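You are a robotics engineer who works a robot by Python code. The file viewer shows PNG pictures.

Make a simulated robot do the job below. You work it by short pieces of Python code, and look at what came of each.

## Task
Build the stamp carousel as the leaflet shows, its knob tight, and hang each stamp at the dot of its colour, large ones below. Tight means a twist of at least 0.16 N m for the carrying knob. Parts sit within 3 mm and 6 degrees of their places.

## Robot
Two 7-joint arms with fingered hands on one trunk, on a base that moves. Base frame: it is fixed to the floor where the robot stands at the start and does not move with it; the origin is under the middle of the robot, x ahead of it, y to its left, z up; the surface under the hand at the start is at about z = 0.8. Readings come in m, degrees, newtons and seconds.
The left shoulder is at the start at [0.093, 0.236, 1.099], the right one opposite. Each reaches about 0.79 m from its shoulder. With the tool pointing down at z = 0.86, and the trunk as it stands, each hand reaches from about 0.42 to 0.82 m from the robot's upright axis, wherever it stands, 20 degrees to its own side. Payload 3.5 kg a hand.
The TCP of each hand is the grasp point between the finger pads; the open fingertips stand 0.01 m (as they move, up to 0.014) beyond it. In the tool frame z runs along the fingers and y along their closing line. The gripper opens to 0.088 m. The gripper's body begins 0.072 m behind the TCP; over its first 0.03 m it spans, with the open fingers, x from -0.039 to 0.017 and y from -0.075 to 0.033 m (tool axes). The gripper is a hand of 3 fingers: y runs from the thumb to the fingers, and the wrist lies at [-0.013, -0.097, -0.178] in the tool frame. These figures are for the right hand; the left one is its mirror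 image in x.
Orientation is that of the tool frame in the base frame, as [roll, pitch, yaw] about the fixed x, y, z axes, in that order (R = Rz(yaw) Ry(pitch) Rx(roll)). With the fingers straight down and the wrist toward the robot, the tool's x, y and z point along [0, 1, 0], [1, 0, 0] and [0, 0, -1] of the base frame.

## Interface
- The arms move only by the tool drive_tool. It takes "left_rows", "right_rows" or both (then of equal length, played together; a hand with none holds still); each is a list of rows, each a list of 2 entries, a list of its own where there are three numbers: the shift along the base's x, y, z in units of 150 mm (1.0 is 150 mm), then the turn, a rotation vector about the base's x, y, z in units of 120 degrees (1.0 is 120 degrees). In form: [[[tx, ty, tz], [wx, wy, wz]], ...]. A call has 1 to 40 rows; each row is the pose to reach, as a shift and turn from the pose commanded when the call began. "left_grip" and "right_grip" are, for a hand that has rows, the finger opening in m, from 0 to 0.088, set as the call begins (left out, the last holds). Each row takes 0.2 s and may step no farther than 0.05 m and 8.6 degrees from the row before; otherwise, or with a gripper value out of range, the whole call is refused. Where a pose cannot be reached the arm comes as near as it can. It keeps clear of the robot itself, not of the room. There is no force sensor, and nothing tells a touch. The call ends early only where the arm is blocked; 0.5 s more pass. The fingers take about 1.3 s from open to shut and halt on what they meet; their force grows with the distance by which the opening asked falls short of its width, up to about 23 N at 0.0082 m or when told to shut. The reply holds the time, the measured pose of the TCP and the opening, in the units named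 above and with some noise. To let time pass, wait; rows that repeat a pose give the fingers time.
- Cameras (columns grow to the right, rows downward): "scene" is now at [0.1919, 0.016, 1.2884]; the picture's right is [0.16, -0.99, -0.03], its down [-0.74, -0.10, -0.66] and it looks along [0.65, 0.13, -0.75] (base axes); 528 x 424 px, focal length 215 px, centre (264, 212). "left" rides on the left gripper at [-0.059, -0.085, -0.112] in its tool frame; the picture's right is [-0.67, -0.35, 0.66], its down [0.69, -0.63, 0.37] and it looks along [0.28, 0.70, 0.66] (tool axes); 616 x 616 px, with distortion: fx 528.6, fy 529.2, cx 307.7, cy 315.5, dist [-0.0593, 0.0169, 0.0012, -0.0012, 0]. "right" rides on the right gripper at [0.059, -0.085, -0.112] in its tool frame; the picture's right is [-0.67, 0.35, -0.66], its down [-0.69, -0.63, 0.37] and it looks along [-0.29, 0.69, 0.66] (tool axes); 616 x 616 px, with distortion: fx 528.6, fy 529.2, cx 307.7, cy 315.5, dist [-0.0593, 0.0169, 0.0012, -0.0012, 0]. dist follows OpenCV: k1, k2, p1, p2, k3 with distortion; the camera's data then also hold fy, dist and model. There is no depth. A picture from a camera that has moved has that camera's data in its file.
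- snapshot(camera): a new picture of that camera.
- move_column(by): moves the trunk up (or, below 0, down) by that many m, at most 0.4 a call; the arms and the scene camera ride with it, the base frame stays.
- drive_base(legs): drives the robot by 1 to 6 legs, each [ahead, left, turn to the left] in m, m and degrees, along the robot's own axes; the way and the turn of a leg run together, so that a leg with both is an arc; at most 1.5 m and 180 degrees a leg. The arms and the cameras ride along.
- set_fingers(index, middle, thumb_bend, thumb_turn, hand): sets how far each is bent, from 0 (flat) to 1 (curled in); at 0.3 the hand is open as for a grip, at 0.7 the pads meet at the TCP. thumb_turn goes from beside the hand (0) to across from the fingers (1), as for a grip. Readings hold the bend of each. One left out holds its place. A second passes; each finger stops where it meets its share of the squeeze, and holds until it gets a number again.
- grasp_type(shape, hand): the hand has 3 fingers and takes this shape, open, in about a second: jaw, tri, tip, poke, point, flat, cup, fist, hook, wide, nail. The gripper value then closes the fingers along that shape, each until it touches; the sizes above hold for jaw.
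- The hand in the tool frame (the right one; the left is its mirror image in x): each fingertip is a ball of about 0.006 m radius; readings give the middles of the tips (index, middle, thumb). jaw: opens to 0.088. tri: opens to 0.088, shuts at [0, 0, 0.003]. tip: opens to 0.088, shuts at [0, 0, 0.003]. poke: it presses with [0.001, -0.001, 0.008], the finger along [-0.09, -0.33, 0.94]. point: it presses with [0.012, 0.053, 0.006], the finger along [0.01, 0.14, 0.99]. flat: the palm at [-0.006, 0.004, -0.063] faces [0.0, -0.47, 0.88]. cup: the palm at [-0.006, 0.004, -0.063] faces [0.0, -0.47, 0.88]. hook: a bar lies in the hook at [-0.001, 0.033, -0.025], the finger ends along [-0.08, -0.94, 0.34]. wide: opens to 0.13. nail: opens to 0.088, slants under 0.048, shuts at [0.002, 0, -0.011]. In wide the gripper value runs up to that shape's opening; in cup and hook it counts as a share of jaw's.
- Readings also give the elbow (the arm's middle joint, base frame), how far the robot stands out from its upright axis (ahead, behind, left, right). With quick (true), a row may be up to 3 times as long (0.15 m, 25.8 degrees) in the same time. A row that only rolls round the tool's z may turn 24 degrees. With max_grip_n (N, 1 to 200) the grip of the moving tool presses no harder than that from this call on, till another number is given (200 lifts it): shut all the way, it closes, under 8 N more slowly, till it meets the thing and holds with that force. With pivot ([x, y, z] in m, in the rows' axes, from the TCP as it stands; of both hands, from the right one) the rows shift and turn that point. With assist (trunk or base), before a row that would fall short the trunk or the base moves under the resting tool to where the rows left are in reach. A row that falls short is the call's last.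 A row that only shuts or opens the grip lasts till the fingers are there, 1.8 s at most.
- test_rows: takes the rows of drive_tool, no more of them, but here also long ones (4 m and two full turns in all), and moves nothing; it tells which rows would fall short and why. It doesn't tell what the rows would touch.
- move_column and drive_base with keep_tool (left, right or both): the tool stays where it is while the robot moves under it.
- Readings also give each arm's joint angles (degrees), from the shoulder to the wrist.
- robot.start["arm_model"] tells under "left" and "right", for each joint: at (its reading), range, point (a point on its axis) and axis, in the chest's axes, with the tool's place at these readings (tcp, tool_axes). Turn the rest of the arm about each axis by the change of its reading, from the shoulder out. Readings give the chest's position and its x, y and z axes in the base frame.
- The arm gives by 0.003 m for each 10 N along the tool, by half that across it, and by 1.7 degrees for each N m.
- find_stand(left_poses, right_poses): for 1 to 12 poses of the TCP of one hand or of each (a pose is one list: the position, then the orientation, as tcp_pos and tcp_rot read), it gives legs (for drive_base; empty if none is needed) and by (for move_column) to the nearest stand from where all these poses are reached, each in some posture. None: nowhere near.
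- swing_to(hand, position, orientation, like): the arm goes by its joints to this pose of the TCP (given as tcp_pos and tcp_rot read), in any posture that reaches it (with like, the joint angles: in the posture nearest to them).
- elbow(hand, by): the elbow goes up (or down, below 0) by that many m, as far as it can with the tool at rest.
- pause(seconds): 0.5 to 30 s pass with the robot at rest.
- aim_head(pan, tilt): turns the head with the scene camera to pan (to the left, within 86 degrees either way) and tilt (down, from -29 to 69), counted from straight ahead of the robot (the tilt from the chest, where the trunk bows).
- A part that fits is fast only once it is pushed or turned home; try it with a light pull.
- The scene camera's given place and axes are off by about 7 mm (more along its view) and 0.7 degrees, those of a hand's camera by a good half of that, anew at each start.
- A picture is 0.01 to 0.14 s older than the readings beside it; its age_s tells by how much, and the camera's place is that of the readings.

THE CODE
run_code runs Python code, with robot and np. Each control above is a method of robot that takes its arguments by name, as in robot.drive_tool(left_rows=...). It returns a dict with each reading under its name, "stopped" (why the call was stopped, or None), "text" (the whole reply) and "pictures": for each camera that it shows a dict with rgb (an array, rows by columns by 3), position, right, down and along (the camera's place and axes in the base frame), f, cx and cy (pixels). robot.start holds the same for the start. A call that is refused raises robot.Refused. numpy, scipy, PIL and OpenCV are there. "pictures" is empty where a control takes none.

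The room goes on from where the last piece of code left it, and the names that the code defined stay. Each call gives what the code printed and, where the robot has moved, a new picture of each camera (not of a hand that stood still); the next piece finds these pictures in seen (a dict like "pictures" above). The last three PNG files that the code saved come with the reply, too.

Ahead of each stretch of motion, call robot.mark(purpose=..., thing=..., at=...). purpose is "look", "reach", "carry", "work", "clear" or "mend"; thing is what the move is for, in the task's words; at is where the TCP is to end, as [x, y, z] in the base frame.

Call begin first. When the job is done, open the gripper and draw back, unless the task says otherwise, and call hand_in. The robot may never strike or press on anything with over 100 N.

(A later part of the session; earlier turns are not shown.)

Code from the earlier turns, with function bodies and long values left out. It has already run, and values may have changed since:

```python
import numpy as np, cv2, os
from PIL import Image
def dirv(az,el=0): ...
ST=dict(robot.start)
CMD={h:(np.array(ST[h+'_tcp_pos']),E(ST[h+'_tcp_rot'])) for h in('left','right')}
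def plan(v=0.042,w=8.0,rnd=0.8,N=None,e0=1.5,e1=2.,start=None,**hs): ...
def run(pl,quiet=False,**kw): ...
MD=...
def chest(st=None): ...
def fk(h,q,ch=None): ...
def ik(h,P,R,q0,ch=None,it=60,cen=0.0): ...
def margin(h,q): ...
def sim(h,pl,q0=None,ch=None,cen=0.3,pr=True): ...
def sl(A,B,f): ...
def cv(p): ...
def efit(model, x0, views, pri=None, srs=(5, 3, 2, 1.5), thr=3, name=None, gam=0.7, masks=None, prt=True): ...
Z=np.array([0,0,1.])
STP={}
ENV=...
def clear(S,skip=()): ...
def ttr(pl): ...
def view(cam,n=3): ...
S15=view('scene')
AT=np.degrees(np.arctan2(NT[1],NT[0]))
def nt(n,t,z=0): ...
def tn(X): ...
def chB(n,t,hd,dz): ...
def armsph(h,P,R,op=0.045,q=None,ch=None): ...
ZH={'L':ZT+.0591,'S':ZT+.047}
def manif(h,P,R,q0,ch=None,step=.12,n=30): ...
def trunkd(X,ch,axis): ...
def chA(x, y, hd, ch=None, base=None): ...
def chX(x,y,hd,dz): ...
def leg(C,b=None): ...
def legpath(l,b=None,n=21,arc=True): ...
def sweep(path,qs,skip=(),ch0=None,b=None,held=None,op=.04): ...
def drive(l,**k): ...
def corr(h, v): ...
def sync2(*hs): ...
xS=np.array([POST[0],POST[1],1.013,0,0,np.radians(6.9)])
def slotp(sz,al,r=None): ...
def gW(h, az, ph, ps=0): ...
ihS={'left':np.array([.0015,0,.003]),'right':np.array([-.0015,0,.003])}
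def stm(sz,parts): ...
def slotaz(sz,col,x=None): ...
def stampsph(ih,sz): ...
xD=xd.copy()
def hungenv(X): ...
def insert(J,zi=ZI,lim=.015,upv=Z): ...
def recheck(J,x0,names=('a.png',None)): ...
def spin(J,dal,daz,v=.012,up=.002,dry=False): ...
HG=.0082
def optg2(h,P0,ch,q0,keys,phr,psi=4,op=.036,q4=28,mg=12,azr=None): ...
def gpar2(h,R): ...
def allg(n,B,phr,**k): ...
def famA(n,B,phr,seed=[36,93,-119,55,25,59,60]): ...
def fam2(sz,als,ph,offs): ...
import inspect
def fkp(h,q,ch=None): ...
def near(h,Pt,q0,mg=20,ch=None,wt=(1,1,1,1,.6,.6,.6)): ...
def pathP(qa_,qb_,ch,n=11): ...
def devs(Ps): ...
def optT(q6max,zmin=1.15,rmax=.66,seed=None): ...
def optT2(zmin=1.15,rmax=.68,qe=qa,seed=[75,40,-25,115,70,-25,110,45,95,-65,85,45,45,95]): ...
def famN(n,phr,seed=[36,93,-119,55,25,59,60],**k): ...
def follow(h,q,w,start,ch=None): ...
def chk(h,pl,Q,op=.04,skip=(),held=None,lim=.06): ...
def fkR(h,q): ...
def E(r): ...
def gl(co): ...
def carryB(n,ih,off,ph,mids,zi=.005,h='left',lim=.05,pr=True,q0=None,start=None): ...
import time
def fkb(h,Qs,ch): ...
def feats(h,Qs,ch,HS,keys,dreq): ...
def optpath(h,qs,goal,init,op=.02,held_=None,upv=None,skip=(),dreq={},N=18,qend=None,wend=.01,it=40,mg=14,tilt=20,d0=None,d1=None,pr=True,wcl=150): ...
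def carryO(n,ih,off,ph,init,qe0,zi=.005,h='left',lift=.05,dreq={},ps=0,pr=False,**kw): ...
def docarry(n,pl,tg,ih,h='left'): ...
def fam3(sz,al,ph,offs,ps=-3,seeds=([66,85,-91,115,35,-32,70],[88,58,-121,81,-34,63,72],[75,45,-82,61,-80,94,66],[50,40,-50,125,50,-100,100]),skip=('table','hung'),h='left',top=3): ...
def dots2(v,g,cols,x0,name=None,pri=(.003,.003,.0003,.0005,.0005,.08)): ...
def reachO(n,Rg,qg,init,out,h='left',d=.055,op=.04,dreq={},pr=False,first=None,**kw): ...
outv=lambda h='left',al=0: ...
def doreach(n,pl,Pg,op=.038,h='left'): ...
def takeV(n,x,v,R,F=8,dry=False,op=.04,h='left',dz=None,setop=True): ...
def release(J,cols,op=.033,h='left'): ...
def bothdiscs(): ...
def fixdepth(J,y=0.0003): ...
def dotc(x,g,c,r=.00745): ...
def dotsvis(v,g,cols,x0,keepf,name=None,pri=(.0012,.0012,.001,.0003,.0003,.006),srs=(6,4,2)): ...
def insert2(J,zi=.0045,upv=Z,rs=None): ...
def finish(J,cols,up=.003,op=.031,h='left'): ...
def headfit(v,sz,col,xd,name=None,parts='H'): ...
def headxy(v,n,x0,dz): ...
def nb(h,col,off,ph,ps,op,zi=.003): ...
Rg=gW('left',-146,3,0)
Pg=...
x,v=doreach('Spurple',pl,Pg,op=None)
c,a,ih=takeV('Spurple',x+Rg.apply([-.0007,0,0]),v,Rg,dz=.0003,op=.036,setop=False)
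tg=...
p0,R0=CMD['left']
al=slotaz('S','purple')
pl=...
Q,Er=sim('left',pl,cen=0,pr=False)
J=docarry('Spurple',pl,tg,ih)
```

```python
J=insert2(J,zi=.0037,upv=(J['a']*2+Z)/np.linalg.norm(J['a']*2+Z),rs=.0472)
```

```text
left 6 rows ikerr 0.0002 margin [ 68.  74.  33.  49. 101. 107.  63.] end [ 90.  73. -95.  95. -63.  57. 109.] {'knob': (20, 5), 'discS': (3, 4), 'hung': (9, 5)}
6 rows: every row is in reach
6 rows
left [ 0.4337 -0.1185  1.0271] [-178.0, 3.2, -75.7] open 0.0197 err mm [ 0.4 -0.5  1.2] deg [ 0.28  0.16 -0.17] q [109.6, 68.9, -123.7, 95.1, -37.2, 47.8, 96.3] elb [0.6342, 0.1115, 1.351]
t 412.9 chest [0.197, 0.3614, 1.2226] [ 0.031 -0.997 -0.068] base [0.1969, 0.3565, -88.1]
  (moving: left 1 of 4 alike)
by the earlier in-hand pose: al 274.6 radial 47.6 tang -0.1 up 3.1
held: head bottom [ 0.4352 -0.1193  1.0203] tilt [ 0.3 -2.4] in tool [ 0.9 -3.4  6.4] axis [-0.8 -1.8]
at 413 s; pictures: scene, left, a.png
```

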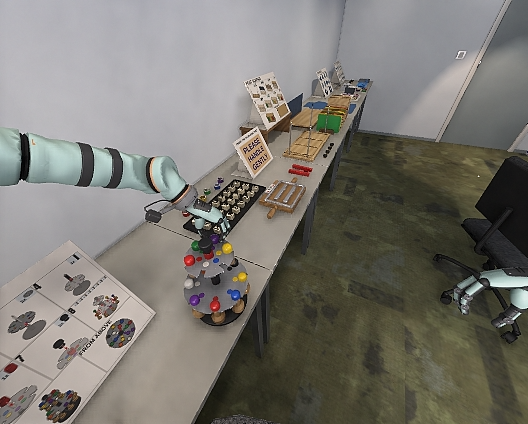

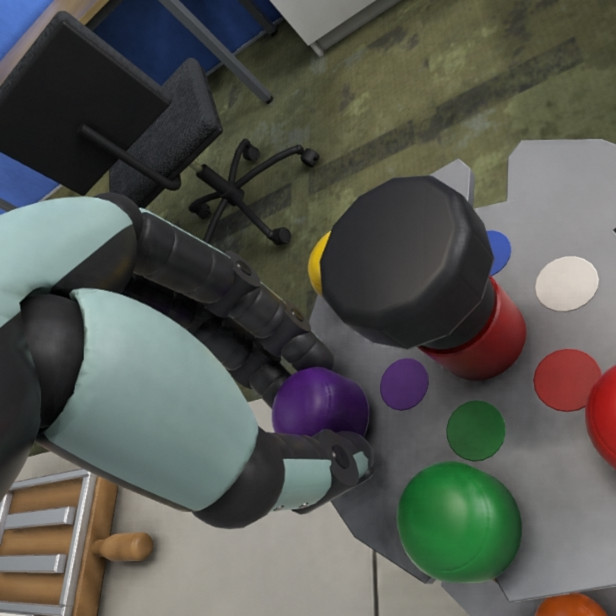

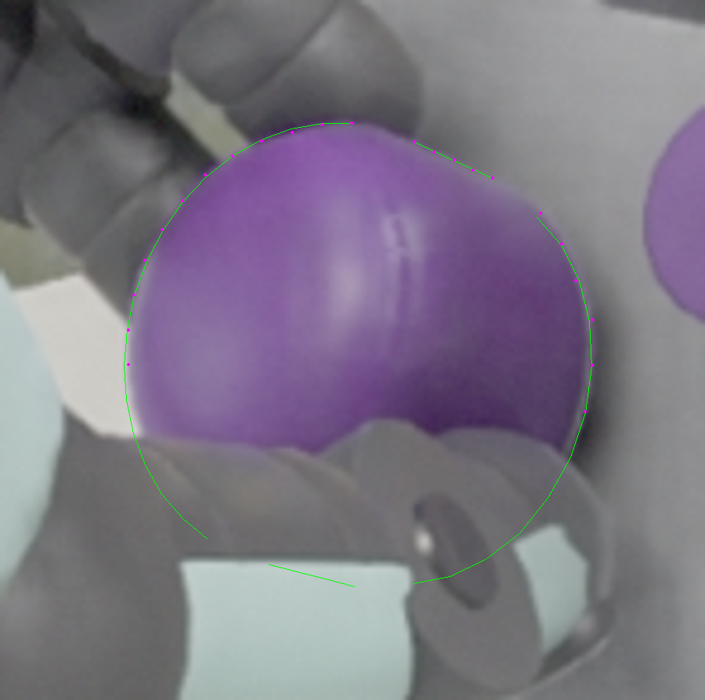

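```python
rng=np.random.default_rng(1)
def search(h,P0,keys_skip,azs,leans,ch=None,op=.036,nseed=10):
    ch=ch or chest();rg=MD[h]['rg'];out=[];axis=np.array([*ST['robot x, y, heading'][:2],0])
    for az in azs:
        best=[]
        for ph,ps in leans:
            R_=gW(h,az,ph,ps);P_=P0-R_.apply(ihS[h]);sol=[]
            for i in range(nseed):
                q_,e=ik(h,P_,R_,rg[:,0]+(rg[:,1]-rg[:,0])*rng.uniform(.15,.85,7),ch,it=40)
                if e>1e-3 or any(np.abs(q_-s_).max()<20 for s_ in sol): continue
                sol.append(q_);S=armsph(h,P_,R_,op,q_,ch);d=clear(S,keys_skip);d['trunk']=(trunkd(S[:-7,:3],ch,axis)-S[:-7,3]).min();k=min(d,key=d.get);mg=min(margin(h,q_).min(),q_[3]-15)
                if d[k]>.015 and mg>8: best.append((min(d[k]*1e3,40)+min(mg,25),q_.round().astype(int).tolist(),ph,ps,k,round(d[k]*1e3)))
        best.sort(key=lambda b:-b[0]);u=[]
        for b in best:
            if all(np.abs(np.array(b[1])-c[1]).max()>70 for c in u): u.append(b)
        print(az,[b[1:] for b in u[:3]])
t0=time.time()
for n in('Sblue','Swhite'):
    print(n);search('left',np.array([*STP[n][:2],ZH['S']+HG]),('table',n),range(-270,-89,30),((0,0),(10,0),(-10,0)),nseed=14)
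print(time.time()-t0)
```

```text
Sblue
-270 [([-20, 72, -14, 131, -141, 124, -11], -10, 0, 'leaf', 53), ([82, 84, -138, 136, 103, -64, -111], 0, 0, 'leaf', 76)]
-240 [([-26, 53, 3, 130, 136, -146, -66], 0, 0, 'leaf', 52), ([-26, 60, -1, 130, -146, 131, 9], 0, 0, 'leaf', 52), ([52, 99, -106, 132, -97, 62, 39], 0, 0, 'leaf', 52)]
-210 [([-47, 70, 9, 127, -105, 83, 35], -10, 0, 'leaf', 40), ([-50, 85, 2, 127, 125, -63, -109], -10, 0, 'leaf', 40), ([50, 101, -105, 129, 125, -53, -93], 10, 0, 'leaf', 63)]
-180 [([-44, 72, 6, 126, 122, -78, -64], 10, 0, 'leaf', 57), ([-44, 74, 5, 126, -99, 74, 73], 10, 0, 'leaf', 57), ([15, 107, -75, 128, 142, -36, -100], 10, 0, 'leaf', 57)]
-150 [([150, 109, 130, 128, 46, 18, -26], 0, 0, 'leaf', 78), ([-13, 111, -58, 130, 5, 19, 29], 10, 0, 'leaf', 58)]
-120 [([-14, 111, -68, 135, 77, 29, -31], 10, 0, 'leaf', 83)]
-90 []
Swhite
-270 []
-240 []
-210 [([15, 107, -123, 136, 17, 8, -68], -10, 0, 'sill', 32)]
-180 [([120, 115, 136, 129, -18, 11, 0], 10, 0, 'sill', 16), ([22, 107, -127, 135, 18, 10, -33], 10, 0, 'sill', 16)]
-150 []
-120 []
-90 []
3.885464668273926
at 413 s; pictures: none, as the robot has not moved
```

```python
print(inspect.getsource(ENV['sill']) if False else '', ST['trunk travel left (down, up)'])
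for dz in(.19,.23):
    ch=chX(*ST['robot x, y, heading'],dz);print('=====',dz,ch[0].round(3))
    for n in('Sblue','Swhite'):
        print(n);search('left',np.array([*STP[n][:2],ZH['S']+HG]),('table',n),range(-270,-149,30),((0,0),(8,0),(-8,0)),ch=ch,nseed=16)
```

```text
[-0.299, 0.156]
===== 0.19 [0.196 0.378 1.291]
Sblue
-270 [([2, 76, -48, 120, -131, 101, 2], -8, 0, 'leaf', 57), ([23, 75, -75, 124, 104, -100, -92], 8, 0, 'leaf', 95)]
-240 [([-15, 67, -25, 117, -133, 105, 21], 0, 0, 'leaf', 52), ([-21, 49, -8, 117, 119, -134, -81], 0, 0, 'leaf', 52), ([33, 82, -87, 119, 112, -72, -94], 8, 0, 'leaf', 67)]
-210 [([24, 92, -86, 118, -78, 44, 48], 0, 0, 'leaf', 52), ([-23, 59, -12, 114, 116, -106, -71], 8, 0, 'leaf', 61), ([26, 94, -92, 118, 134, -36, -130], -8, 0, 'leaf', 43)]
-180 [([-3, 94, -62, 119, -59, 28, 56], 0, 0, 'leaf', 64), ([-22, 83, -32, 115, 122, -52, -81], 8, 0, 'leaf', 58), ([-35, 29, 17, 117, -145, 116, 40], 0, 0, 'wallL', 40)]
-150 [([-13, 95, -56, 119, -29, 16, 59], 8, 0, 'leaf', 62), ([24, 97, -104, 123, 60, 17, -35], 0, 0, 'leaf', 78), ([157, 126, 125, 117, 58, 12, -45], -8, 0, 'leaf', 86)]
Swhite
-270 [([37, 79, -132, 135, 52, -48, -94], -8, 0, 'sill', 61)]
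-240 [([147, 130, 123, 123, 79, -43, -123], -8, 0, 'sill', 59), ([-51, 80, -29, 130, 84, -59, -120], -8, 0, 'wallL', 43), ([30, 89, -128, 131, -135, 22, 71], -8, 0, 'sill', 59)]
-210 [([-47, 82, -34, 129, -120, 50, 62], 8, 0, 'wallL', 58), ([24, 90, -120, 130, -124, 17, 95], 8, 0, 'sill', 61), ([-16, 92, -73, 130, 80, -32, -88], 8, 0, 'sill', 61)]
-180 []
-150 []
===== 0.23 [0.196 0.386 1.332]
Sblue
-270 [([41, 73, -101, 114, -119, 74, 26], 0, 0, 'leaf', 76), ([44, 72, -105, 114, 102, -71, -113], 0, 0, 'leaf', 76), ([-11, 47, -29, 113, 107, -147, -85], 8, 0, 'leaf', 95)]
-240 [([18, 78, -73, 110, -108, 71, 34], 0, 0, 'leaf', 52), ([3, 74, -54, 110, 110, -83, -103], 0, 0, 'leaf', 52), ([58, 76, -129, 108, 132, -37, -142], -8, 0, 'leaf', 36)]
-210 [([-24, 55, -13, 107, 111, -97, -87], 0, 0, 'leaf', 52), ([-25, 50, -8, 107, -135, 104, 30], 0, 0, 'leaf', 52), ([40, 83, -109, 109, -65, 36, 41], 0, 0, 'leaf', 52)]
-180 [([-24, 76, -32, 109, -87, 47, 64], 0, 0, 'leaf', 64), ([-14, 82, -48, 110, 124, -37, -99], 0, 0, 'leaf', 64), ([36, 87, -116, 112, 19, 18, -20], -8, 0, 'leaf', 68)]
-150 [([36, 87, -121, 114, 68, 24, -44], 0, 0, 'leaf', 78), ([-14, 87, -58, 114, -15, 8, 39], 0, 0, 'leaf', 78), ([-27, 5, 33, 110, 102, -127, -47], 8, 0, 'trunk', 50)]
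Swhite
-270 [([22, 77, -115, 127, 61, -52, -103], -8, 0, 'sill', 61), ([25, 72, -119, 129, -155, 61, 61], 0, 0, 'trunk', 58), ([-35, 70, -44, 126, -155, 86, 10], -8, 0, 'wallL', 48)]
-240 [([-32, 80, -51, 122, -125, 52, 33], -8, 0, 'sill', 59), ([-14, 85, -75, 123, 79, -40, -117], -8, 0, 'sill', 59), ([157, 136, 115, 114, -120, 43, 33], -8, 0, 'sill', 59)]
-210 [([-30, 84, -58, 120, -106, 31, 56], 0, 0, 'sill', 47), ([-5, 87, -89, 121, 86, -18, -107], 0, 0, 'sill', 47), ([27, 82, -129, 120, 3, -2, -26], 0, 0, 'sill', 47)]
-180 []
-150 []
at 413 s; pictures: none, as the robot has not moved
```

```python
v=finish(J,['purple','green','white'],up=.0032,op=.031)
xd=dots2(v,'S',['purple','green','white'],xS);headfit(v,'S','purple',xd);headfit(v,'S','green',xd)
def slotsearch(ch):
    for col,offs in(('blue',(-80,100)),('white',(-80,100))):
        al=slotaz('S',col);print(col,round(al));search('left',slotp('S',al,.06)+Z*.012,('hung','discS','knob','collar'),[round(al+o)-360 for o in offs],((0,0),),ch=ch,nseed=25)
ST0=dict(ST)
for Bc in((.102,.394,-73.7,.22),(.0,.33,-55,.125),(-.01,.27,-45,.125)):
    ch=chB(*Bc);X=nt(Bc[0],Bc[1]);ST['robot x, y, heading']=[X[0],X[1],Bc[2]+AT];print('=====',Bc)
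    for n in('Sblue','Swhite'):
        print(n);search('left',np.array([*STP[n][:2],ZH['S']+HG+.02]),('table',n),(-240,-210,-180,-150,-120),((0,0),),ch=ch,nseed=20)
    slotsearch(ch)
ST.update(ST0)
```

```text
fit [ 0.4297 -0.0742  1.0137  0.     -0.      2.6916] sd [0.07 0.04 0.14 0.3  0.3  1.3 ] n 72 med 0.21 inl 0.94
al 274.2 radial 46.6 tang 0.5 up 4.2
t 414.1 opening 0.0302 [[-0.0048, 0.0213, 0.0023], [0.0106, 0.0211, 0.0024], [0.0004, -0.0225, 0.0017]] None
fit [ 0.4297 -0.0746  1.0138  0.     -0.      2.6917] sd [0.07 0.04 0.13 0.5  0.5  1.37] n 72 med 0.22 inl 0.93
al 274.2 radial 46.1 tang 0.9 up 2.1
fit [ 0.4297 -0.0746  1.0138  0.     -0.      2.6917] sd [0.07 0.04 0.14 0.5  0.5  1.37] n 72 med 0.22 inl 0.93
S purple al 274.2 radial 47.3 tang -0.8 up 0.0
S green al 334.2 radial 46.8 tang 0.2 up 0.0
===== (0.102, 0.394, -73.7, 0.22)
Sblue
-240 [([-11, 69, -31, 115, 113, -100, -95], 0, 0, 'leaf', 62), ([-3, 76, -44, 115, -119, 89, 29], 0, 0, 'leaf', 62), ([44, 83, -105, 116, 115, -57, -112], 0, 0, 'leaf', 62)]
-210 [([-18, 75, -29, 114, 116, -74, -93], 0, 0, 'leaf', 62), ([-7, 83, -46, 114, -95, 62, 48], 0, 0, 'leaf', 62), ([51, 87, -119, 115, -62, 34, 40], 0, 0, 'leaf', 62)]
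-180 [([-21, 86, -38, 115, -77, 39, 64], 0, 0, 'leaf', 74), ([-31, 77, -21, 115, 116, -51, -87], 0, 0, 'leaf', 74)]
-150 [([-37, 83, -27, 119, 118, -17, -84], 0, 0, 'wallL', 77)]
-120 [([-46, 79, -25, 124, -18, -10, 65], 0, 0, 'wallL', 49), ([33, 91, -122, 125, -59, -44, 138], 0, 0, 'leaf', 106), ([-19, 92, -61, 125, 111, 26, -74], 0, 0, 'leaf', 106)]
Swhite
-240 [([-42, 77, -38, 130, 79, -69, -103], 0, 0, 'wallL', 49), ([-3, 88, -86, 132, -136, 46, 61], 0, 0, 'sill', 64)]
-210 [([14, 91, -113, 127, -110, 10, 77], 0, 0, 'sill', 48), ([29, 88, -131, 126, 29, -3, -54], 0, 0, 'sill', 48)]
-180 []
-150 []
-120 []
blue 154
-286 [([82, 38, -93, 76, -108, 122, -9], 0, 0, 'tubeL2', 52)]
-106 [([16, 23, -16, 123, 57, -110, 51], 0, 0, 'tubeL2', 47), ([76, 66, -97, 125, 49, -61, 99], 0, 0, 'tubeL2', 47)]
white 454
14 [([108, 36, -130, 106, -104, 87, -27], 0, 0, 'tubeL2', 52)]
194 [([32, 67, -41, 112, 111, -67, -22], 0, 0, 'tubeL2', 47), ([18, 44, -13, 111, -135, 102, 105], 0, 0, 'tubeL2', 47)]
===== (0.0, 0.33, -55, 0.125)
Sblue
-240 [([23, 87, -50, 111, 135, -110, -108], 0, 0, 'leaf', 62), ([44, 91, -77, 112, -106, 98, 4], 0, 0, 'leaf', 62), ([71, -14, 110, 112, -56, -115, 138], 0, 0, 'leaf', 62)]
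-210 [([35, 96, -70, 108, -86, 85, 21], 0, 0, 'leaf', 62), ([-5, 72, -8, 106, 142, -125, -81], 0, 0, 'leaf', 62), ([80, 1, 125, 107, 43, 116, -98], 0, 0, 'leaf', 62)]
-180 [([-15, 86, -12, 106, -88, 85, 43], 0, 0, 'wallL', 62), ([46, 102, -90, 108, -60, 63, 36], 0, 0, 'leaf', 74), ([-17, 73, 1, 106, 138, -102, -75], 0, 0, 'wallL', 49)]
-150 [([-13, 106, -34, 111, -41, 44, 52], 0, 0, 'wallL', 87), ([53, 108, -105, 113, -35, 42, 46], 0, 0, 'leaf', 88), ([-26, 56, 19, 111, -115, 100, 65], 0, 0, 'wallL', 21)]
-120 [([6, 113, -63, 121, 10, 20, 37], 0, 0, 'wallL', 94), ([-33, 114, -26, 119, -148, -21, -142], 0, 0, 'wallL', 104), ([-9, 13, 49, 120, 123, -150, -10], 0, 0, 'trunk', 76)]
Swhite
-240 [([62, 116, -127, 131, 106, -68, -136], 0, 0, 'sill', 64), ([59, -1, 125, 131, -50, -97, 93], 0, 0, 'sill', 64), ([34, 115, -99, 132, -107, 64, 9], 0, 0, 'sill', 64)]
-210 [([55, 8, 122, 123, -43, -122, 128], 0, 0, 'sill', 48), ([45, 3, 114, 123, 45, 142, -148], 0, 0, 'sill', 48), ([33, 117, -102, 124, 132, -55, -143], 0, 0, 'sill', 48)]
-180 []
-150 []
-120 []
blue 154
-286 [([106, 36, -108, 78, -99, 126, -28], 0, 0, 'tubeL2', 52)]
-106 [([42, 49, -28, 122, 86, -99, 53], 0, 0, 'tubeL2', 47), ([121, 65, -130, 123, -131, 26, -118], 0, 0, 'tubeL2', 47)]
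white 454
14 [([110, 50, -110, 110, -127, 114, -57], 0, 0, 'tubeL2', 52)]
194 [([42, 48, -17, 101, 134, -119, -11], 0, 0, 'tubeL2', 47), ([61, 70, -54, 102, -87, 82, 98], 0, 0, 'tubeL2', 47)]
===== (-0.01, 0.27, -45, 0.125)
Sblue
-240 [([20, 77, -38, 106, -138, 132, -19], 0, 0, 'leaf', 62), ([17, 75, -33, 106, 140, -139, -98], 0, 0, 'leaf', 62), ([89, -6, 130, 106, -84, -87, 128], 0, 0, 'leaf', 62)]
-210 [([26, 86, -51, 101, -103, 105, 11], 0, 0, 'leaf', 62), ([38, 89, -67, 101, 143, -98, -108], 0, 0, 'leaf', 62)]
-180 [([-4, 67, -3, 99, -122, 121, 27], 0, 0, 'leaf', 74), ([-4, 64, -1, 99, 142, -125, -67], 0, 0, 'leaf', 74), ([52, 96, -90, 101, 154, -74, -109], 0, 0, 'leaf', 74)]
-150 [([-15, 84, -9, 103, -81, 75, 60], 0, 0, 'wallL', 45), ([43, 102, -87, 106, -47, 54, 47], 0, 0, 'leaf', 88), ([-7, 40, 25, 104, 137, -143, -35], 0, 0, 'sill', 44)]
-120 [([57, 108, -109, 113, -20, 29, 56], 0, 0, 'wallL', 87), ([-19, 104, -26, 112, -33, 31, 69], 0, 0, 'wallL', 65), ([-23, 51, 21, 111, -118, 92, 86], 0, 0, 'sill', 31)]
Swhite
-240 [([-34, 114, -25, 122, 116, -70, -145], 0, 0, 'sill', 64), ([-6, 113, -51, 124, -106, 72, -4], 0, 0, 'sill', 64), ([63, 1, 121, 124, -57, -90, 89], 0, 0, 'sill', 64)]
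-210 [([12, 114, -73, 116, -80, 66, 0], 0, 0, 'sill', 48), ([23, 113, -84, 116, 135, -67, -143], 0, 0, 'sill', 48), ([50, 5, 110, 116, -36, -132, 135], 0, 0, 'sill', 48)]
-180 []
-150 []
-120 []
blue 154
-286 [([108, 32, -107, 82, -101, 125, -30], 0, 0, 'tubeL2', 52)]
-106 [([43, 46, -29, 123, 90, -100, 47], 0, 0, 'tubeL2', 47), ([121, 62, -128, 124, -126, 21, -125], 0, 0, 'tubeL2', 47)]
white 454
14 [([126, 39, -128, 113, -109, 89, -49], 0, 0, 'tubeL2', 52)]
194 [([103, 68, -111, 101, -48, 60, 78], 0, 0, 'tubeL2', 47), ([53, 56, -37, 100, 138, -103, -27], 0, 0, 'tubeL2', 47)]
at 414 s; pictures: scene, left, b.png, a.png
```

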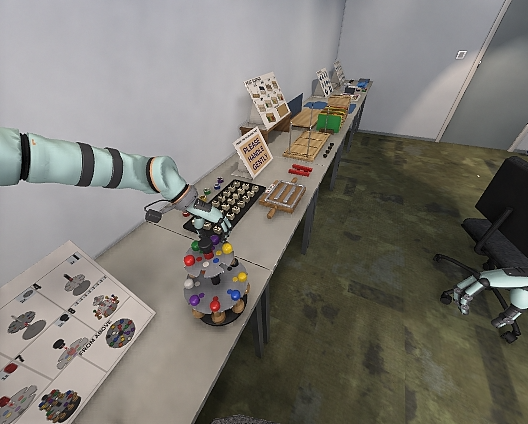

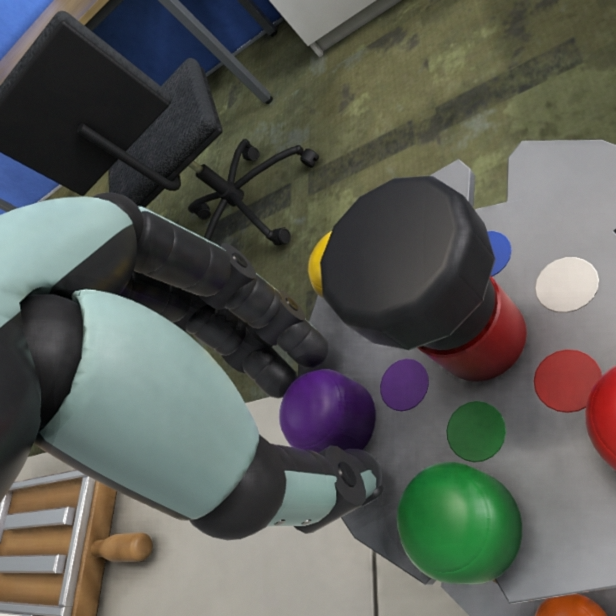

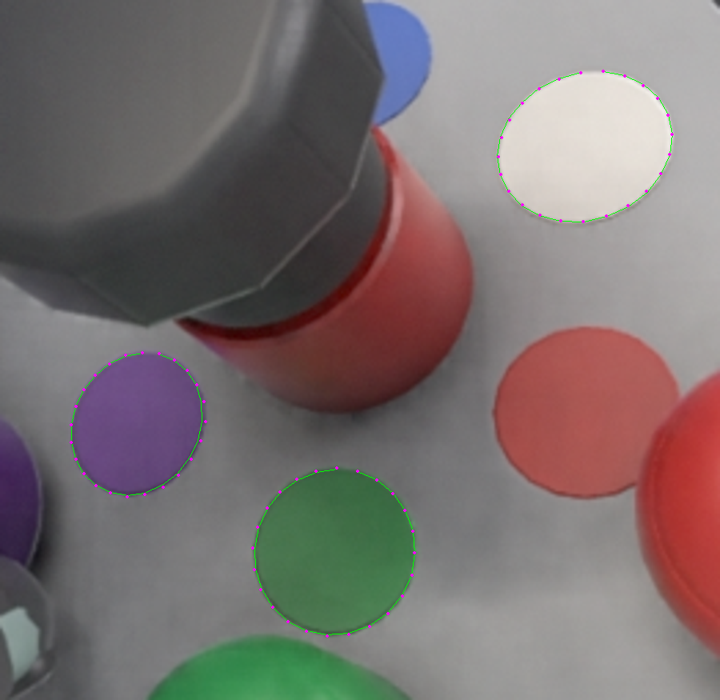

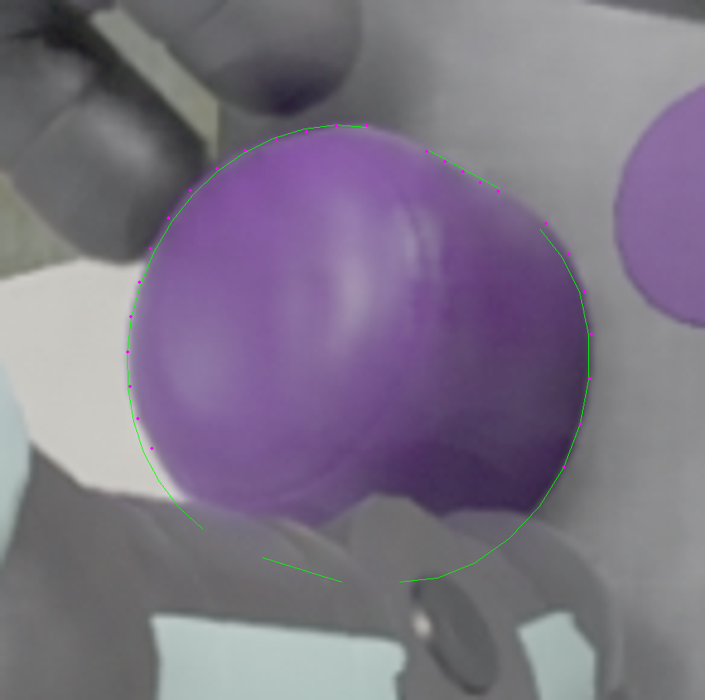

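```python
def fams(h,P0,az,ph,skip,ch,seeds,op=.036):
    R_=gW(h,az,ph,0);P_=P0-R_.apply(ihS[h]);o=[]
    for s_ in seeds:
        for q_ in manif(h,P_,R_,s_,ch,.3,5):
            if q_[5]<15 or q_[2]>-40 or q_[4]>60: continue
            d=clear(armsph(h,P_,R_,op,q_,ch)[22:],skip);k=min(d,key=d.get);mg=min(margin(h,q_).min(),q_[3]-15);o.append((min(d[k]*1e3,60)+min(mg,30),q_.round().astype(int).tolist(),k,round(d[k]*1e3)))
    return max(o)[1:] if o else None
sd=([100,70,-115,95,-40,55,80],[60,95,-100,100,-70,80,20],[105,45,-110,85,-100,120,-30])
for Bc in((.0,.10,-5,.125),(.02,.13,-20,.125),(.03,.18,-32,.125)):
    ch=chB(*Bc);print('=====',Bc)
    for n,azs in(('Sblue',(-130,-170,-210)),('Swhite',(-200,-230,-260))):
        for az in azs: print(n,az,fams('left',np.array([*STP[n][:2],ZH['S']+HG]),az,0,('table',n),ch,sd))
    for col,offs in(('blue',(-80,100)),('white',(-80,100))):
        al=slotaz('S',col)%360
        for o in offs: print('slot',col,round(al+o-360),fams('left',slotp('S',al,.06)+Z*.012,al+o,0,('hung','discS'),ch,sd))
```

```text
===== (0.0, 0.1, -5, 0.125)
Sblue -130 ([79, 62, -116, 69, -42, 71, 36], 'leaf', 96)
Sblue -170 ([78, 52, -111, 58, -71, 98, 4], 'leaf', 66)
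Sblue -210 ([82, 46, -114, 62, -92, 105, -22], 'leaf', 52)
Swhite -200 ([76, 71, -116, 71, -92, 97, -28], 'sill', 27)
Swhite -230 ([74, 75, -110, 84, -115, 98, -38], 'sill', 74)
Swhite -260 ([78, 78, -117, 98, -131, 89, -45], 'sill', 69)
slot blue -286 ([123, 9, -111, 83, -93, 112, -42], 'knob', 49)
slot blue -106 ([58, 32, -44, 113, -134, 93, 144], 'knob', 40)
slot white -346 ([127, 25, -116, 112, -120, 84, -61], 'knob', 49)
slot white -166 ([112, 34, -116, 82, -40, 79, 46], 'knob', 40)
===== (0.02, 0.13, -20, 0.125)
Sblue -130 ([70, 86, -112, 93, -42, 55, 45], 'leaf', 96)
Sblue -170 ([73, 77, -110, 85, -66, 80, 19], 'leaf', 66)
Sblue -210 ([79, 70, -114, 88, -88, 91, -4], 'leaf', 52)
Swhite -200 ([60, 96, -108, 93, -91, 86, -15], 'sill', 27)
Swhite -230 ([66, 96, -113, 103, -112, 86, -23], 'sill', 74)
Swhite -260 ([66, 98, -116, 114, -135, 85, -31], 'sill', 69)
slot blue -286 ([124, 19, -116, 95, -84, 104, -27], 'knob', 49)
slot blue -106 ([55, 47, -46, 127, -134, 86, 165], 'knob', 40)
slot white -346 ([134, 29, -125, 123, -111, 78, -46], 'knob', 49)
slot white -166 ([110, 54, -115, 102, -44, 65, 63], 'knob', 40)
===== (0.03, 0.18, -32, 0.125)
Sblue -130 ([63, 99, -113, 106, -35, 42, 47], 'leaf', 96)
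Sblue -170 ([69, 90, -112, 100, -61, 67, 28], 'leaf', 66)
Sblue -210 ([76, 82, -117, 101, -84, 81, 8], 'leaf', 52)
Swhite -200 ([55, 107, -114, 106, -84, 71, -5], 'sill', 27)
Swhite -230 ([-4, 105, -49, 115, -111, 81, -12], 'sill', 74)
Swhite -260 ([-2, 106, -53, 125, -136, 83, -19], 'sill', 69)
slot blue -286 ([121, 25, -116, 96, -83, 106, -21], 'knob', 49)
slot blue -106 None
slot white -346 ([133, 32, -126, 124, -108, 82, -41], 'knob', 49)
slot white -166 ([110, 63, -116, 110, -44, 56, 75], 'knob', 40)
at 414 s; pictures: none, as the robot has not moved
```

```python
Bc=(.01,.11,-14);X=nt(*Bc[:2]);C=(X[0],X[1],Bc[2]+AT);l,d=leg(C);path=legpath(l);print(np.round(l,3),[tuple(tn(np.array([a,b,0]))[:2].round(3).tolist()) for a,b,c in path[::4]])
p0,R0=CMD['left'];o_=outv('left',274)
pl=plan(left=[(p0+Z*.014+o_*.001,R0,.4),(p0+Z*.035+o_*.012,R0,.7),(np.array([.47,-.16,1.115]),gW('left',-180,3,8))]);Q,Er=sim('left',pl,cen=0,pr=False);chk('left',pl,Q,op=.031)
sweep(path,{'left':Q[-1],'right':ST['right_joint angles']})
print([fk('left',Q[-1],chA(*c_))[0].round(2).tolist() for c_ in path[::4]])
if ttr(pl):
    robot.mark(purpose='clear',thing='small purple stamp',at=[float(a) for a in pl['left'][0][-1]]);run(pl)
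    sweep(path,{'left':ST['left_joint angles'],'right':ST['right_joint angles']})
    DYAW=xS[5]-xD[5];bothdiscs();s=view('scene',4);Image.fromarray(s['rgb'][225:335,165:275]).resize((880,880),Image.LANCZOS).save('b.png')
```

```text
[ 0.137 -0.281 59.7  ] [(0.102, 0.394), (0.06, 0.348), (0.029, 0.294), (0.01, 0.234), (0.004, 0.172), (0.01, 0.11)]
6 rows, margin [ 58.  78.  23.  50. 126.  77.  76.] end [ 106.   66. -115.   68.  -38.   87.   63.] {'knob': (22, 0), 'collar': (27, 0), 'tubeL2': (45, 0), 'discS': (8, 0), 'hung': (1, 0)}
{'lknob': (74, 2), 'lhung': (83, 0), 'edge': (37, 0), 'sillbody': (70, 0)}
[[0.47, -0.16, 1.11], [0.52, -0.13, 1.11], [0.56, -0.08, 1.11], [0.59, -0.03, 1.11], [0.61, 0.02, 1.11], [0.62, 0.08, 1.11]]
6 rows: every row is in reach
6 rows
left [ 0.4704 -0.161   1.1148] [172.1, 2.9, -90.4] open 0.0302 err mm [ 0.4 -1.  -0.2] deg [-0.07 -0.11  0.01] q [106.5, 66.4, -114.7, 69.0, -38.0, 86.6, 63.9] elb [0.6247, 0.0994, 1.3397]
t 416.2 chest [0.197, 0.3609, 1.2226] [ 0.031 -0.997 -0.068] base [0.1969, 0.3565, -88.1]
{'lknob': (73, 2), 'lhung': (84, 0), 'edge': (37, 0), 'sillbody': (70, 0)}
disc B [ 0.4306 -0.0725  0.901 ] yaw 198.37 good 0.98 of 108 ['yellow', 'black', 'white', 'purple', 'red', 'blue']
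disc S [ 0.4302 -0.0732  1.0129] yaw 154.32 good 0.97 of 96 ['blue', 'yellow', 'red', 'white']
at 416 s; pictures: scene, left, b.png
```

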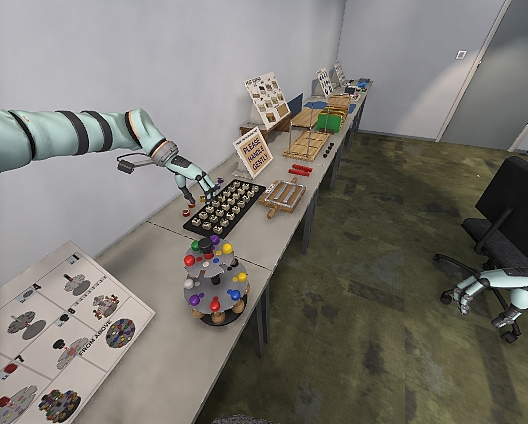

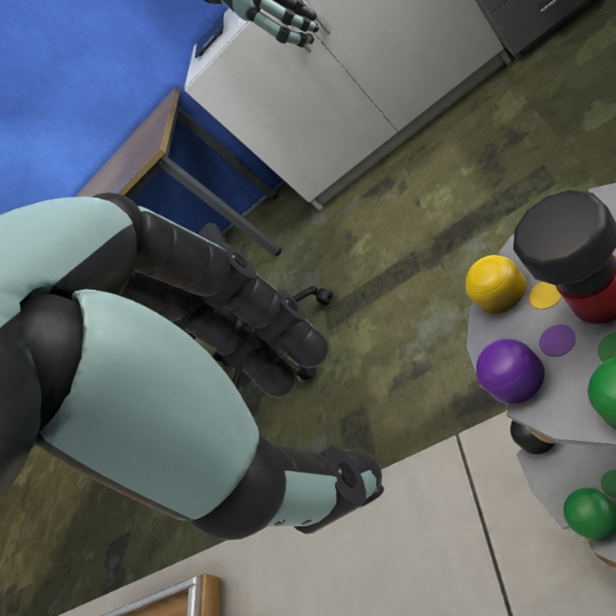

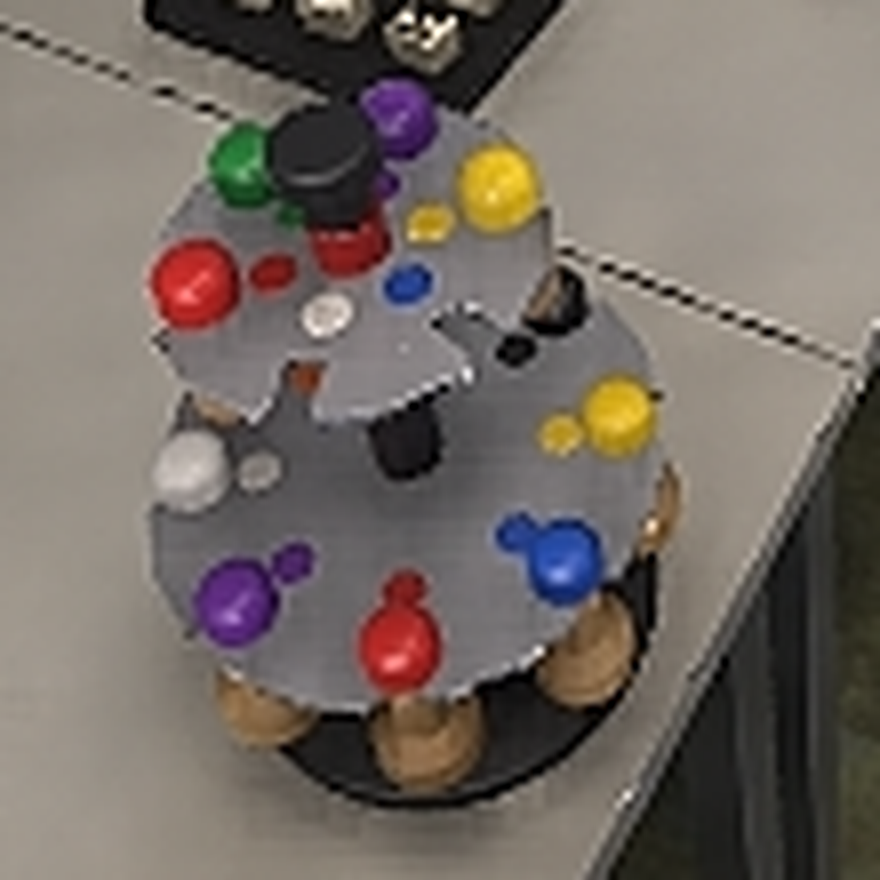

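```python
robot.mark(purpose='reach',thing='small blue stamp',at=[float(STP['Sblue'][0]),float(STP['Sblue'][1]),float(ZH['S']+HG+.003)])
r=drive([l]);sync2()
s=view('scene',4);s['e']=S15['e'];bothdiscs();Image.fromarray(s['rgb']).resize((1056,848),Image.LANCZOS).save('a.png')
```

```text
base [0.0419, 0.1072, -29.6] n,t [0.014 0.114] hd rel -15.2
left [0.6211 0.0721 1.1137] [172.1, 3.1, -31.8] open 0.0302 err mm [-3.9  1.9 -1.3] deg [0.16 0.05 0.11] q [106.5, 66.5, -114.7, 69.2, -38.0, 86.5, 64.0] elb [0.4789, 0.3412, 1.3415]
right [ 0.1946 -0.3712  1.0192] [180.0, -25.3, 127.1] open 0.0333 err mm [-3.7 -1.6 -1.2] deg [-0.04  0.02  0.08] q [38.2, 87.3, -41.5, 97.2, -72.2, 88.5, 105.2] elb [-0.1049, -0.4191, 1.2258]
t 419.7 chest [0.0337, 0.1098, 1.2235] [ 0.868 -0.493 -0.069] base [0.0419, 0.1072, -29.6]
disc B [ 0.4309 -0.0726  0.901 ] yaw 198.28 good 0.98 of 83 ['yellow', 'black', 'purple', 'red', 'blue']
disc S [ 0.4308 -0.0731  1.0129] yaw 154.46 good 0.96 of 94 ['blue', 'yellow', 'purple', 'red', 'white']
at 420 s; pictures: scene, right, left, a.png
```

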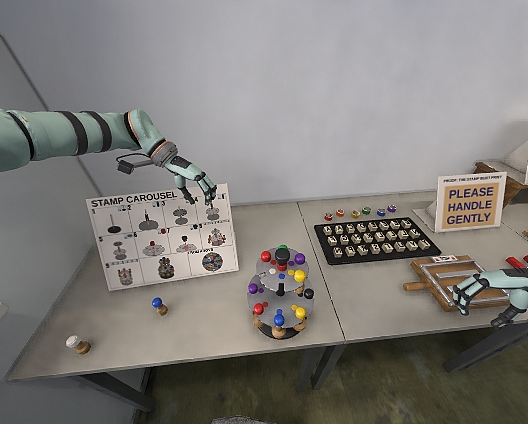

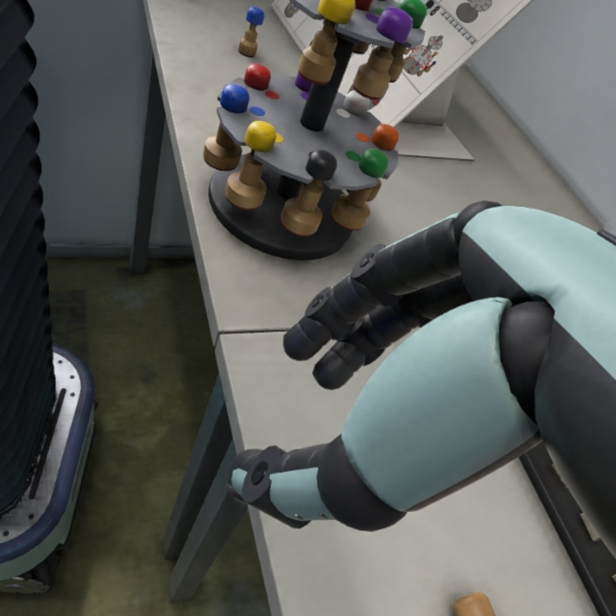

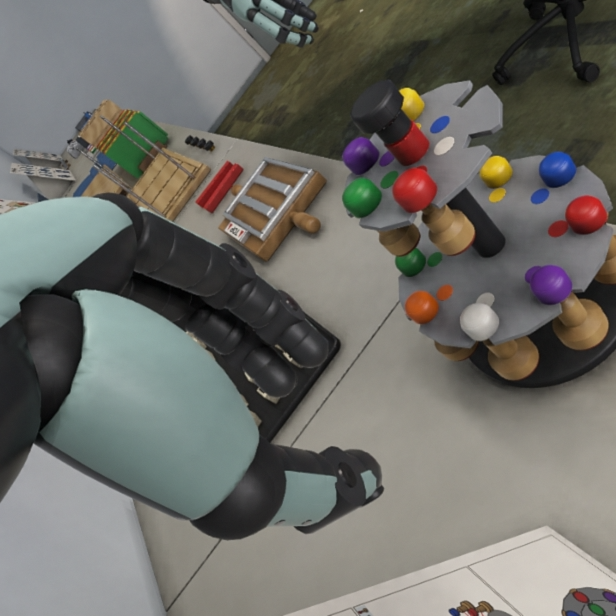

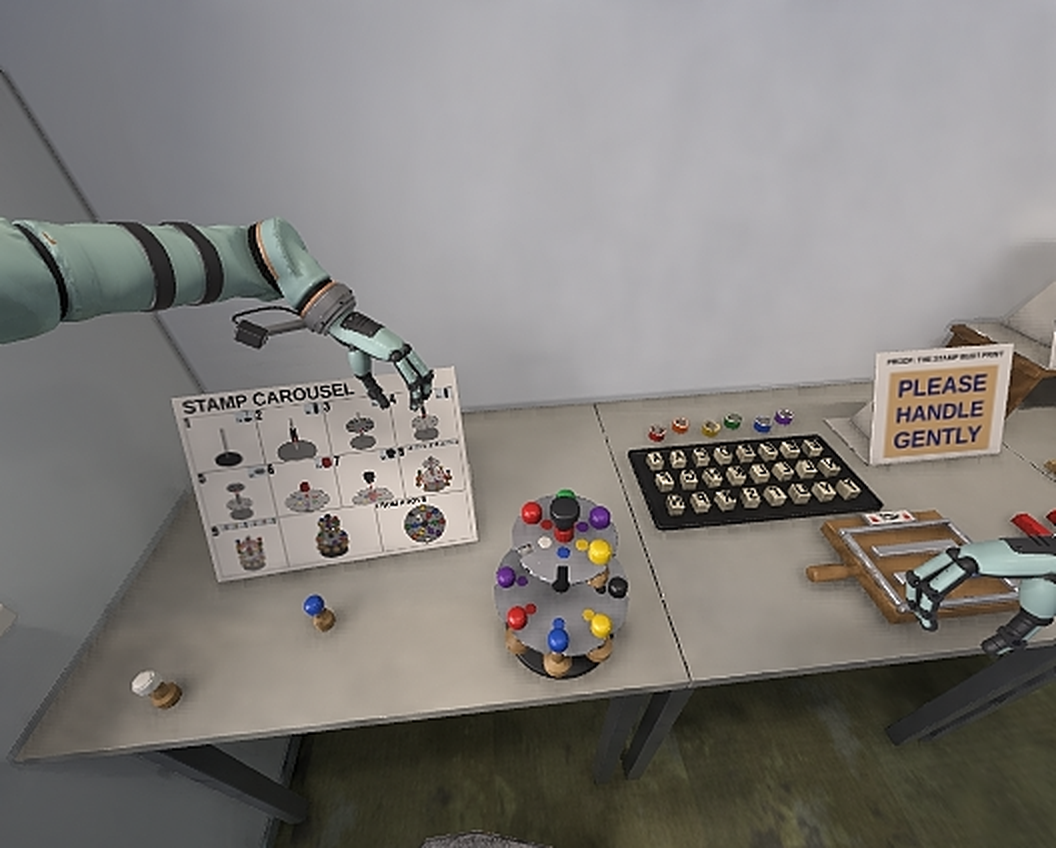

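```python
for n in('Sblue','Swhite'):
    x=efit(stm('S','H'),[*STP[n][:2],ZH['S']],[cv(s)],pri=[.004,.004,.0002],srs=(4,3,2),prt=False);print(n,((x[:2]-STP[n][:2])*1e3).round(1))
Rg=gW('left',-185,4,0);Pg=np.array([*STP['Sblue'][:2],ZH['S']+HG])-Rg.apply(ihS['left']);qg=ik('left',Pg,Rg,[76,68,-112,78,-76,90,5])[0];print(qg.round(0))
p0,R0=CMD['left']
pl=plan(left=[((p0+Pg)/2+[0,.0,.04],sl(R0,Rg,.5)),(Pg+Z*.085+[.005,-.012,0],sl(R0,Rg,.95)),(Pg+Z*.055,Rg)],rnd=.8);Q,Er=sim('left',pl,cen=0,pr=False);chk('left',pl,Q,op=.036);ttr(pl)
pi_,Q2,Er=follow('left',Q[-1],[(Pg,Rg)],(Pg+Z*.055,Rg));chk('left',pi_,Q2,op=.036,skip=('Sblue','table'))
```

```text
Sblue [-1.1 -0.5]
Swhite [-1.1 -1.1]
[  78.   65. -113.   77.  -78.   92.    7.]
11 rows, margin [ 65.  78.  21.  61.  94.  63. 111.] end [  92.   68. -126.   83.  -70.   92.    6.] {'Sblue': (41, 10)}
11 rows: every row is in reach
4 rows, margin [ 79.  80.  21.  62.  94.  73. 166.] end [  84.   63. -124.   76.  -68.   87.    5.] {}
at 420 s; pictures: scene
```

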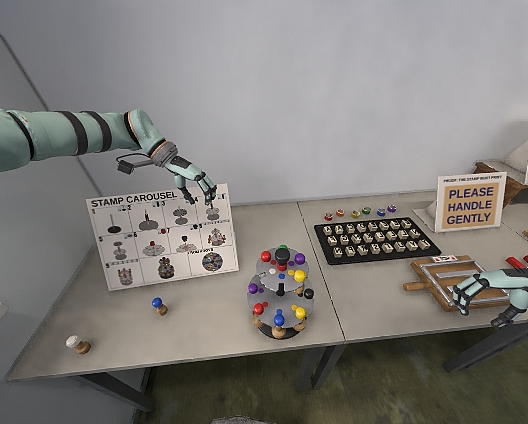

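```python
x,v=doreach('Sblue',pl,Pg,op=.037);print(corr('left',v))
```

```text
11 rows: every row is in reach
11 rows
left [0.5564 0.2584 0.9144] [179.8, 4.2, -94.9] open 0.036 err mm [2.4 1.5 1.7] deg [0.22 0.18 0.11] q [91.6, 68.6, -125.5, 83.5, -71.1, 92.4, 6.2] elb [0.4881, 0.367, 1.284]
t 422.8 chest [0.033, 0.1107, 1.2269] [ 0.868 -0.493 -0.066] base [0.0419, 0.1073, -29.6]
  (moving: left 2 of 4 alike)
fit [0.5518 0.2532 0.8473] sd [0.26 0.13 0.49] n 53 med 0.33 inl 0.70
moved [-2.  -2.4] dz 0.9
[ 0.0002 -0.0013 -0.0023]
at 423 s; pictures: scene, left, a.png
```

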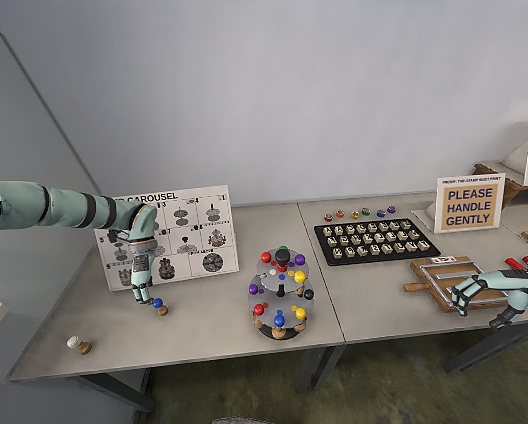

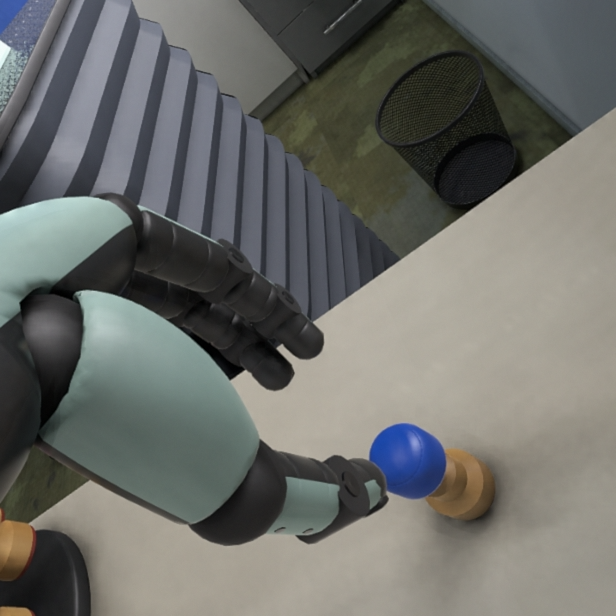

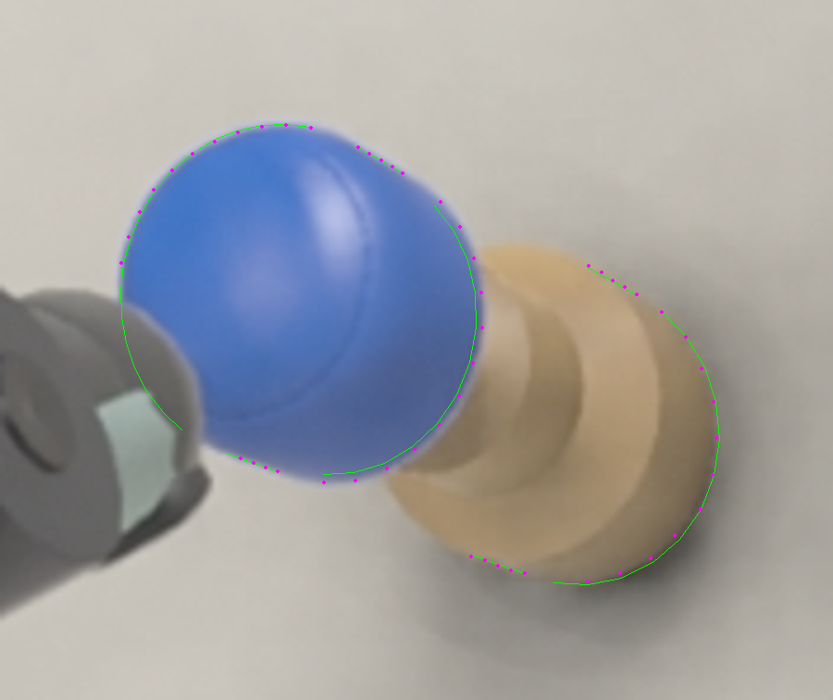

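```python
c,a,ih=takeV('Sblue',x+Rg.apply([-.0004,0,0]),v,Rg,dz=.0005,op=.037,setop=False)
pl,tg=carryO('Sblue',ih,-88,3,[[100,50,-120,80,-80,100,-8]],[124,15,-114,90,-88,108,-33],zi=.0045,dreq={'discS':.025,'knob':.035,'hung':.035},pr=True,tilt=12,mg=18,N=12)
```

```text
5 rows, margin [ 81.  80.  23.  62.  91.  72. 165.] end [  80.   63. -118.   76.  -73.   89.    7.] {}
5 rows: every row is in reach
5 rows
left [0.5533 0.2542 0.8578] [179.7, 4.2, -94.9] open 0.036 err mm [1.1 0.6 1.9] deg [0.23 0.28 0.12] q [83.1, 62.7, -123.3, 76.9, -69.1, 87.4, 6.0] elb [0.4955, 0.3518, 1.2425]
t 424.0 chest [0.033, 0.1105, 1.2269] [ 0.868 -0.493 -0.066] base [0.0419, 0.1073, -29.6]
t 425.5 opening 0.0192 [[-0.0048, 0.016, 0.0035], [0.0087, 0.0153, 0.0034], [0.0, -0.0156, 0.0022]] None
held: head bottom [0.5527 0.2536 0.8498] tilt [0.9 0.5] in tool [ 1.  -1.7  7.9] axis [-4.7 -0.7]
cost 2.22 null 0.00 logman -8.0 len 0.38 t 0s
[  90.   67. -124.   82.  -71.   91.    7.] [0.552 0.254 0.906] [175.   4.   0.]
[  96.   64. -127.   88.  -78.   95.    0.] [0.543 0.238 0.926] [158.   5.   0.]
[ 102.   57. -127.   96.  -83.   97.   -3.] [0.514 0.191 0.948] [140.   4.   2.]
[ 108.   49. -124.  102.  -86.  100.   -6.] [0.475 0.137 0.972] [122.   3.   3.]
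[ 113.   39. -120.  106.  -88.  102.  -10.] [0.432 0.083 0.998] [103.   2.   2.]
[ 119.   29. -114.  108.  -90.  104.  -15.] [0.387 0.029 1.021] [85.  3.  1.]
[ 126.   19. -110.  105.  -93.  104.  -23.] [ 0.351 -0.033  1.041] [66.  5. -1.]
18 rows, margin [ 46.  41.  20.  36.  70.  60. 149.] end [ 124.   18. -111.  102.  -94.  103.  -23.] {'discS': (11, 17)}
err 0.0002 tilt 4.0
  with centring: 18 rows, margin [ 50.  42.  25.  36.  64.  53. 148.] end [ 120.   19. -107.  102. -100.  109.  -24.] {'discS': (11, 17)}
  slide: 6 rows, margin [ 46.  41.  33.  42.  69.  61. 142.] end [ 123.   18. -114.   96.  -95.  103.  -30.] {'knob': (27, 5), 'discS': (2, 5), 'hung': (10, 5)}
at 426 s; pictures: scene, left, a.png
```

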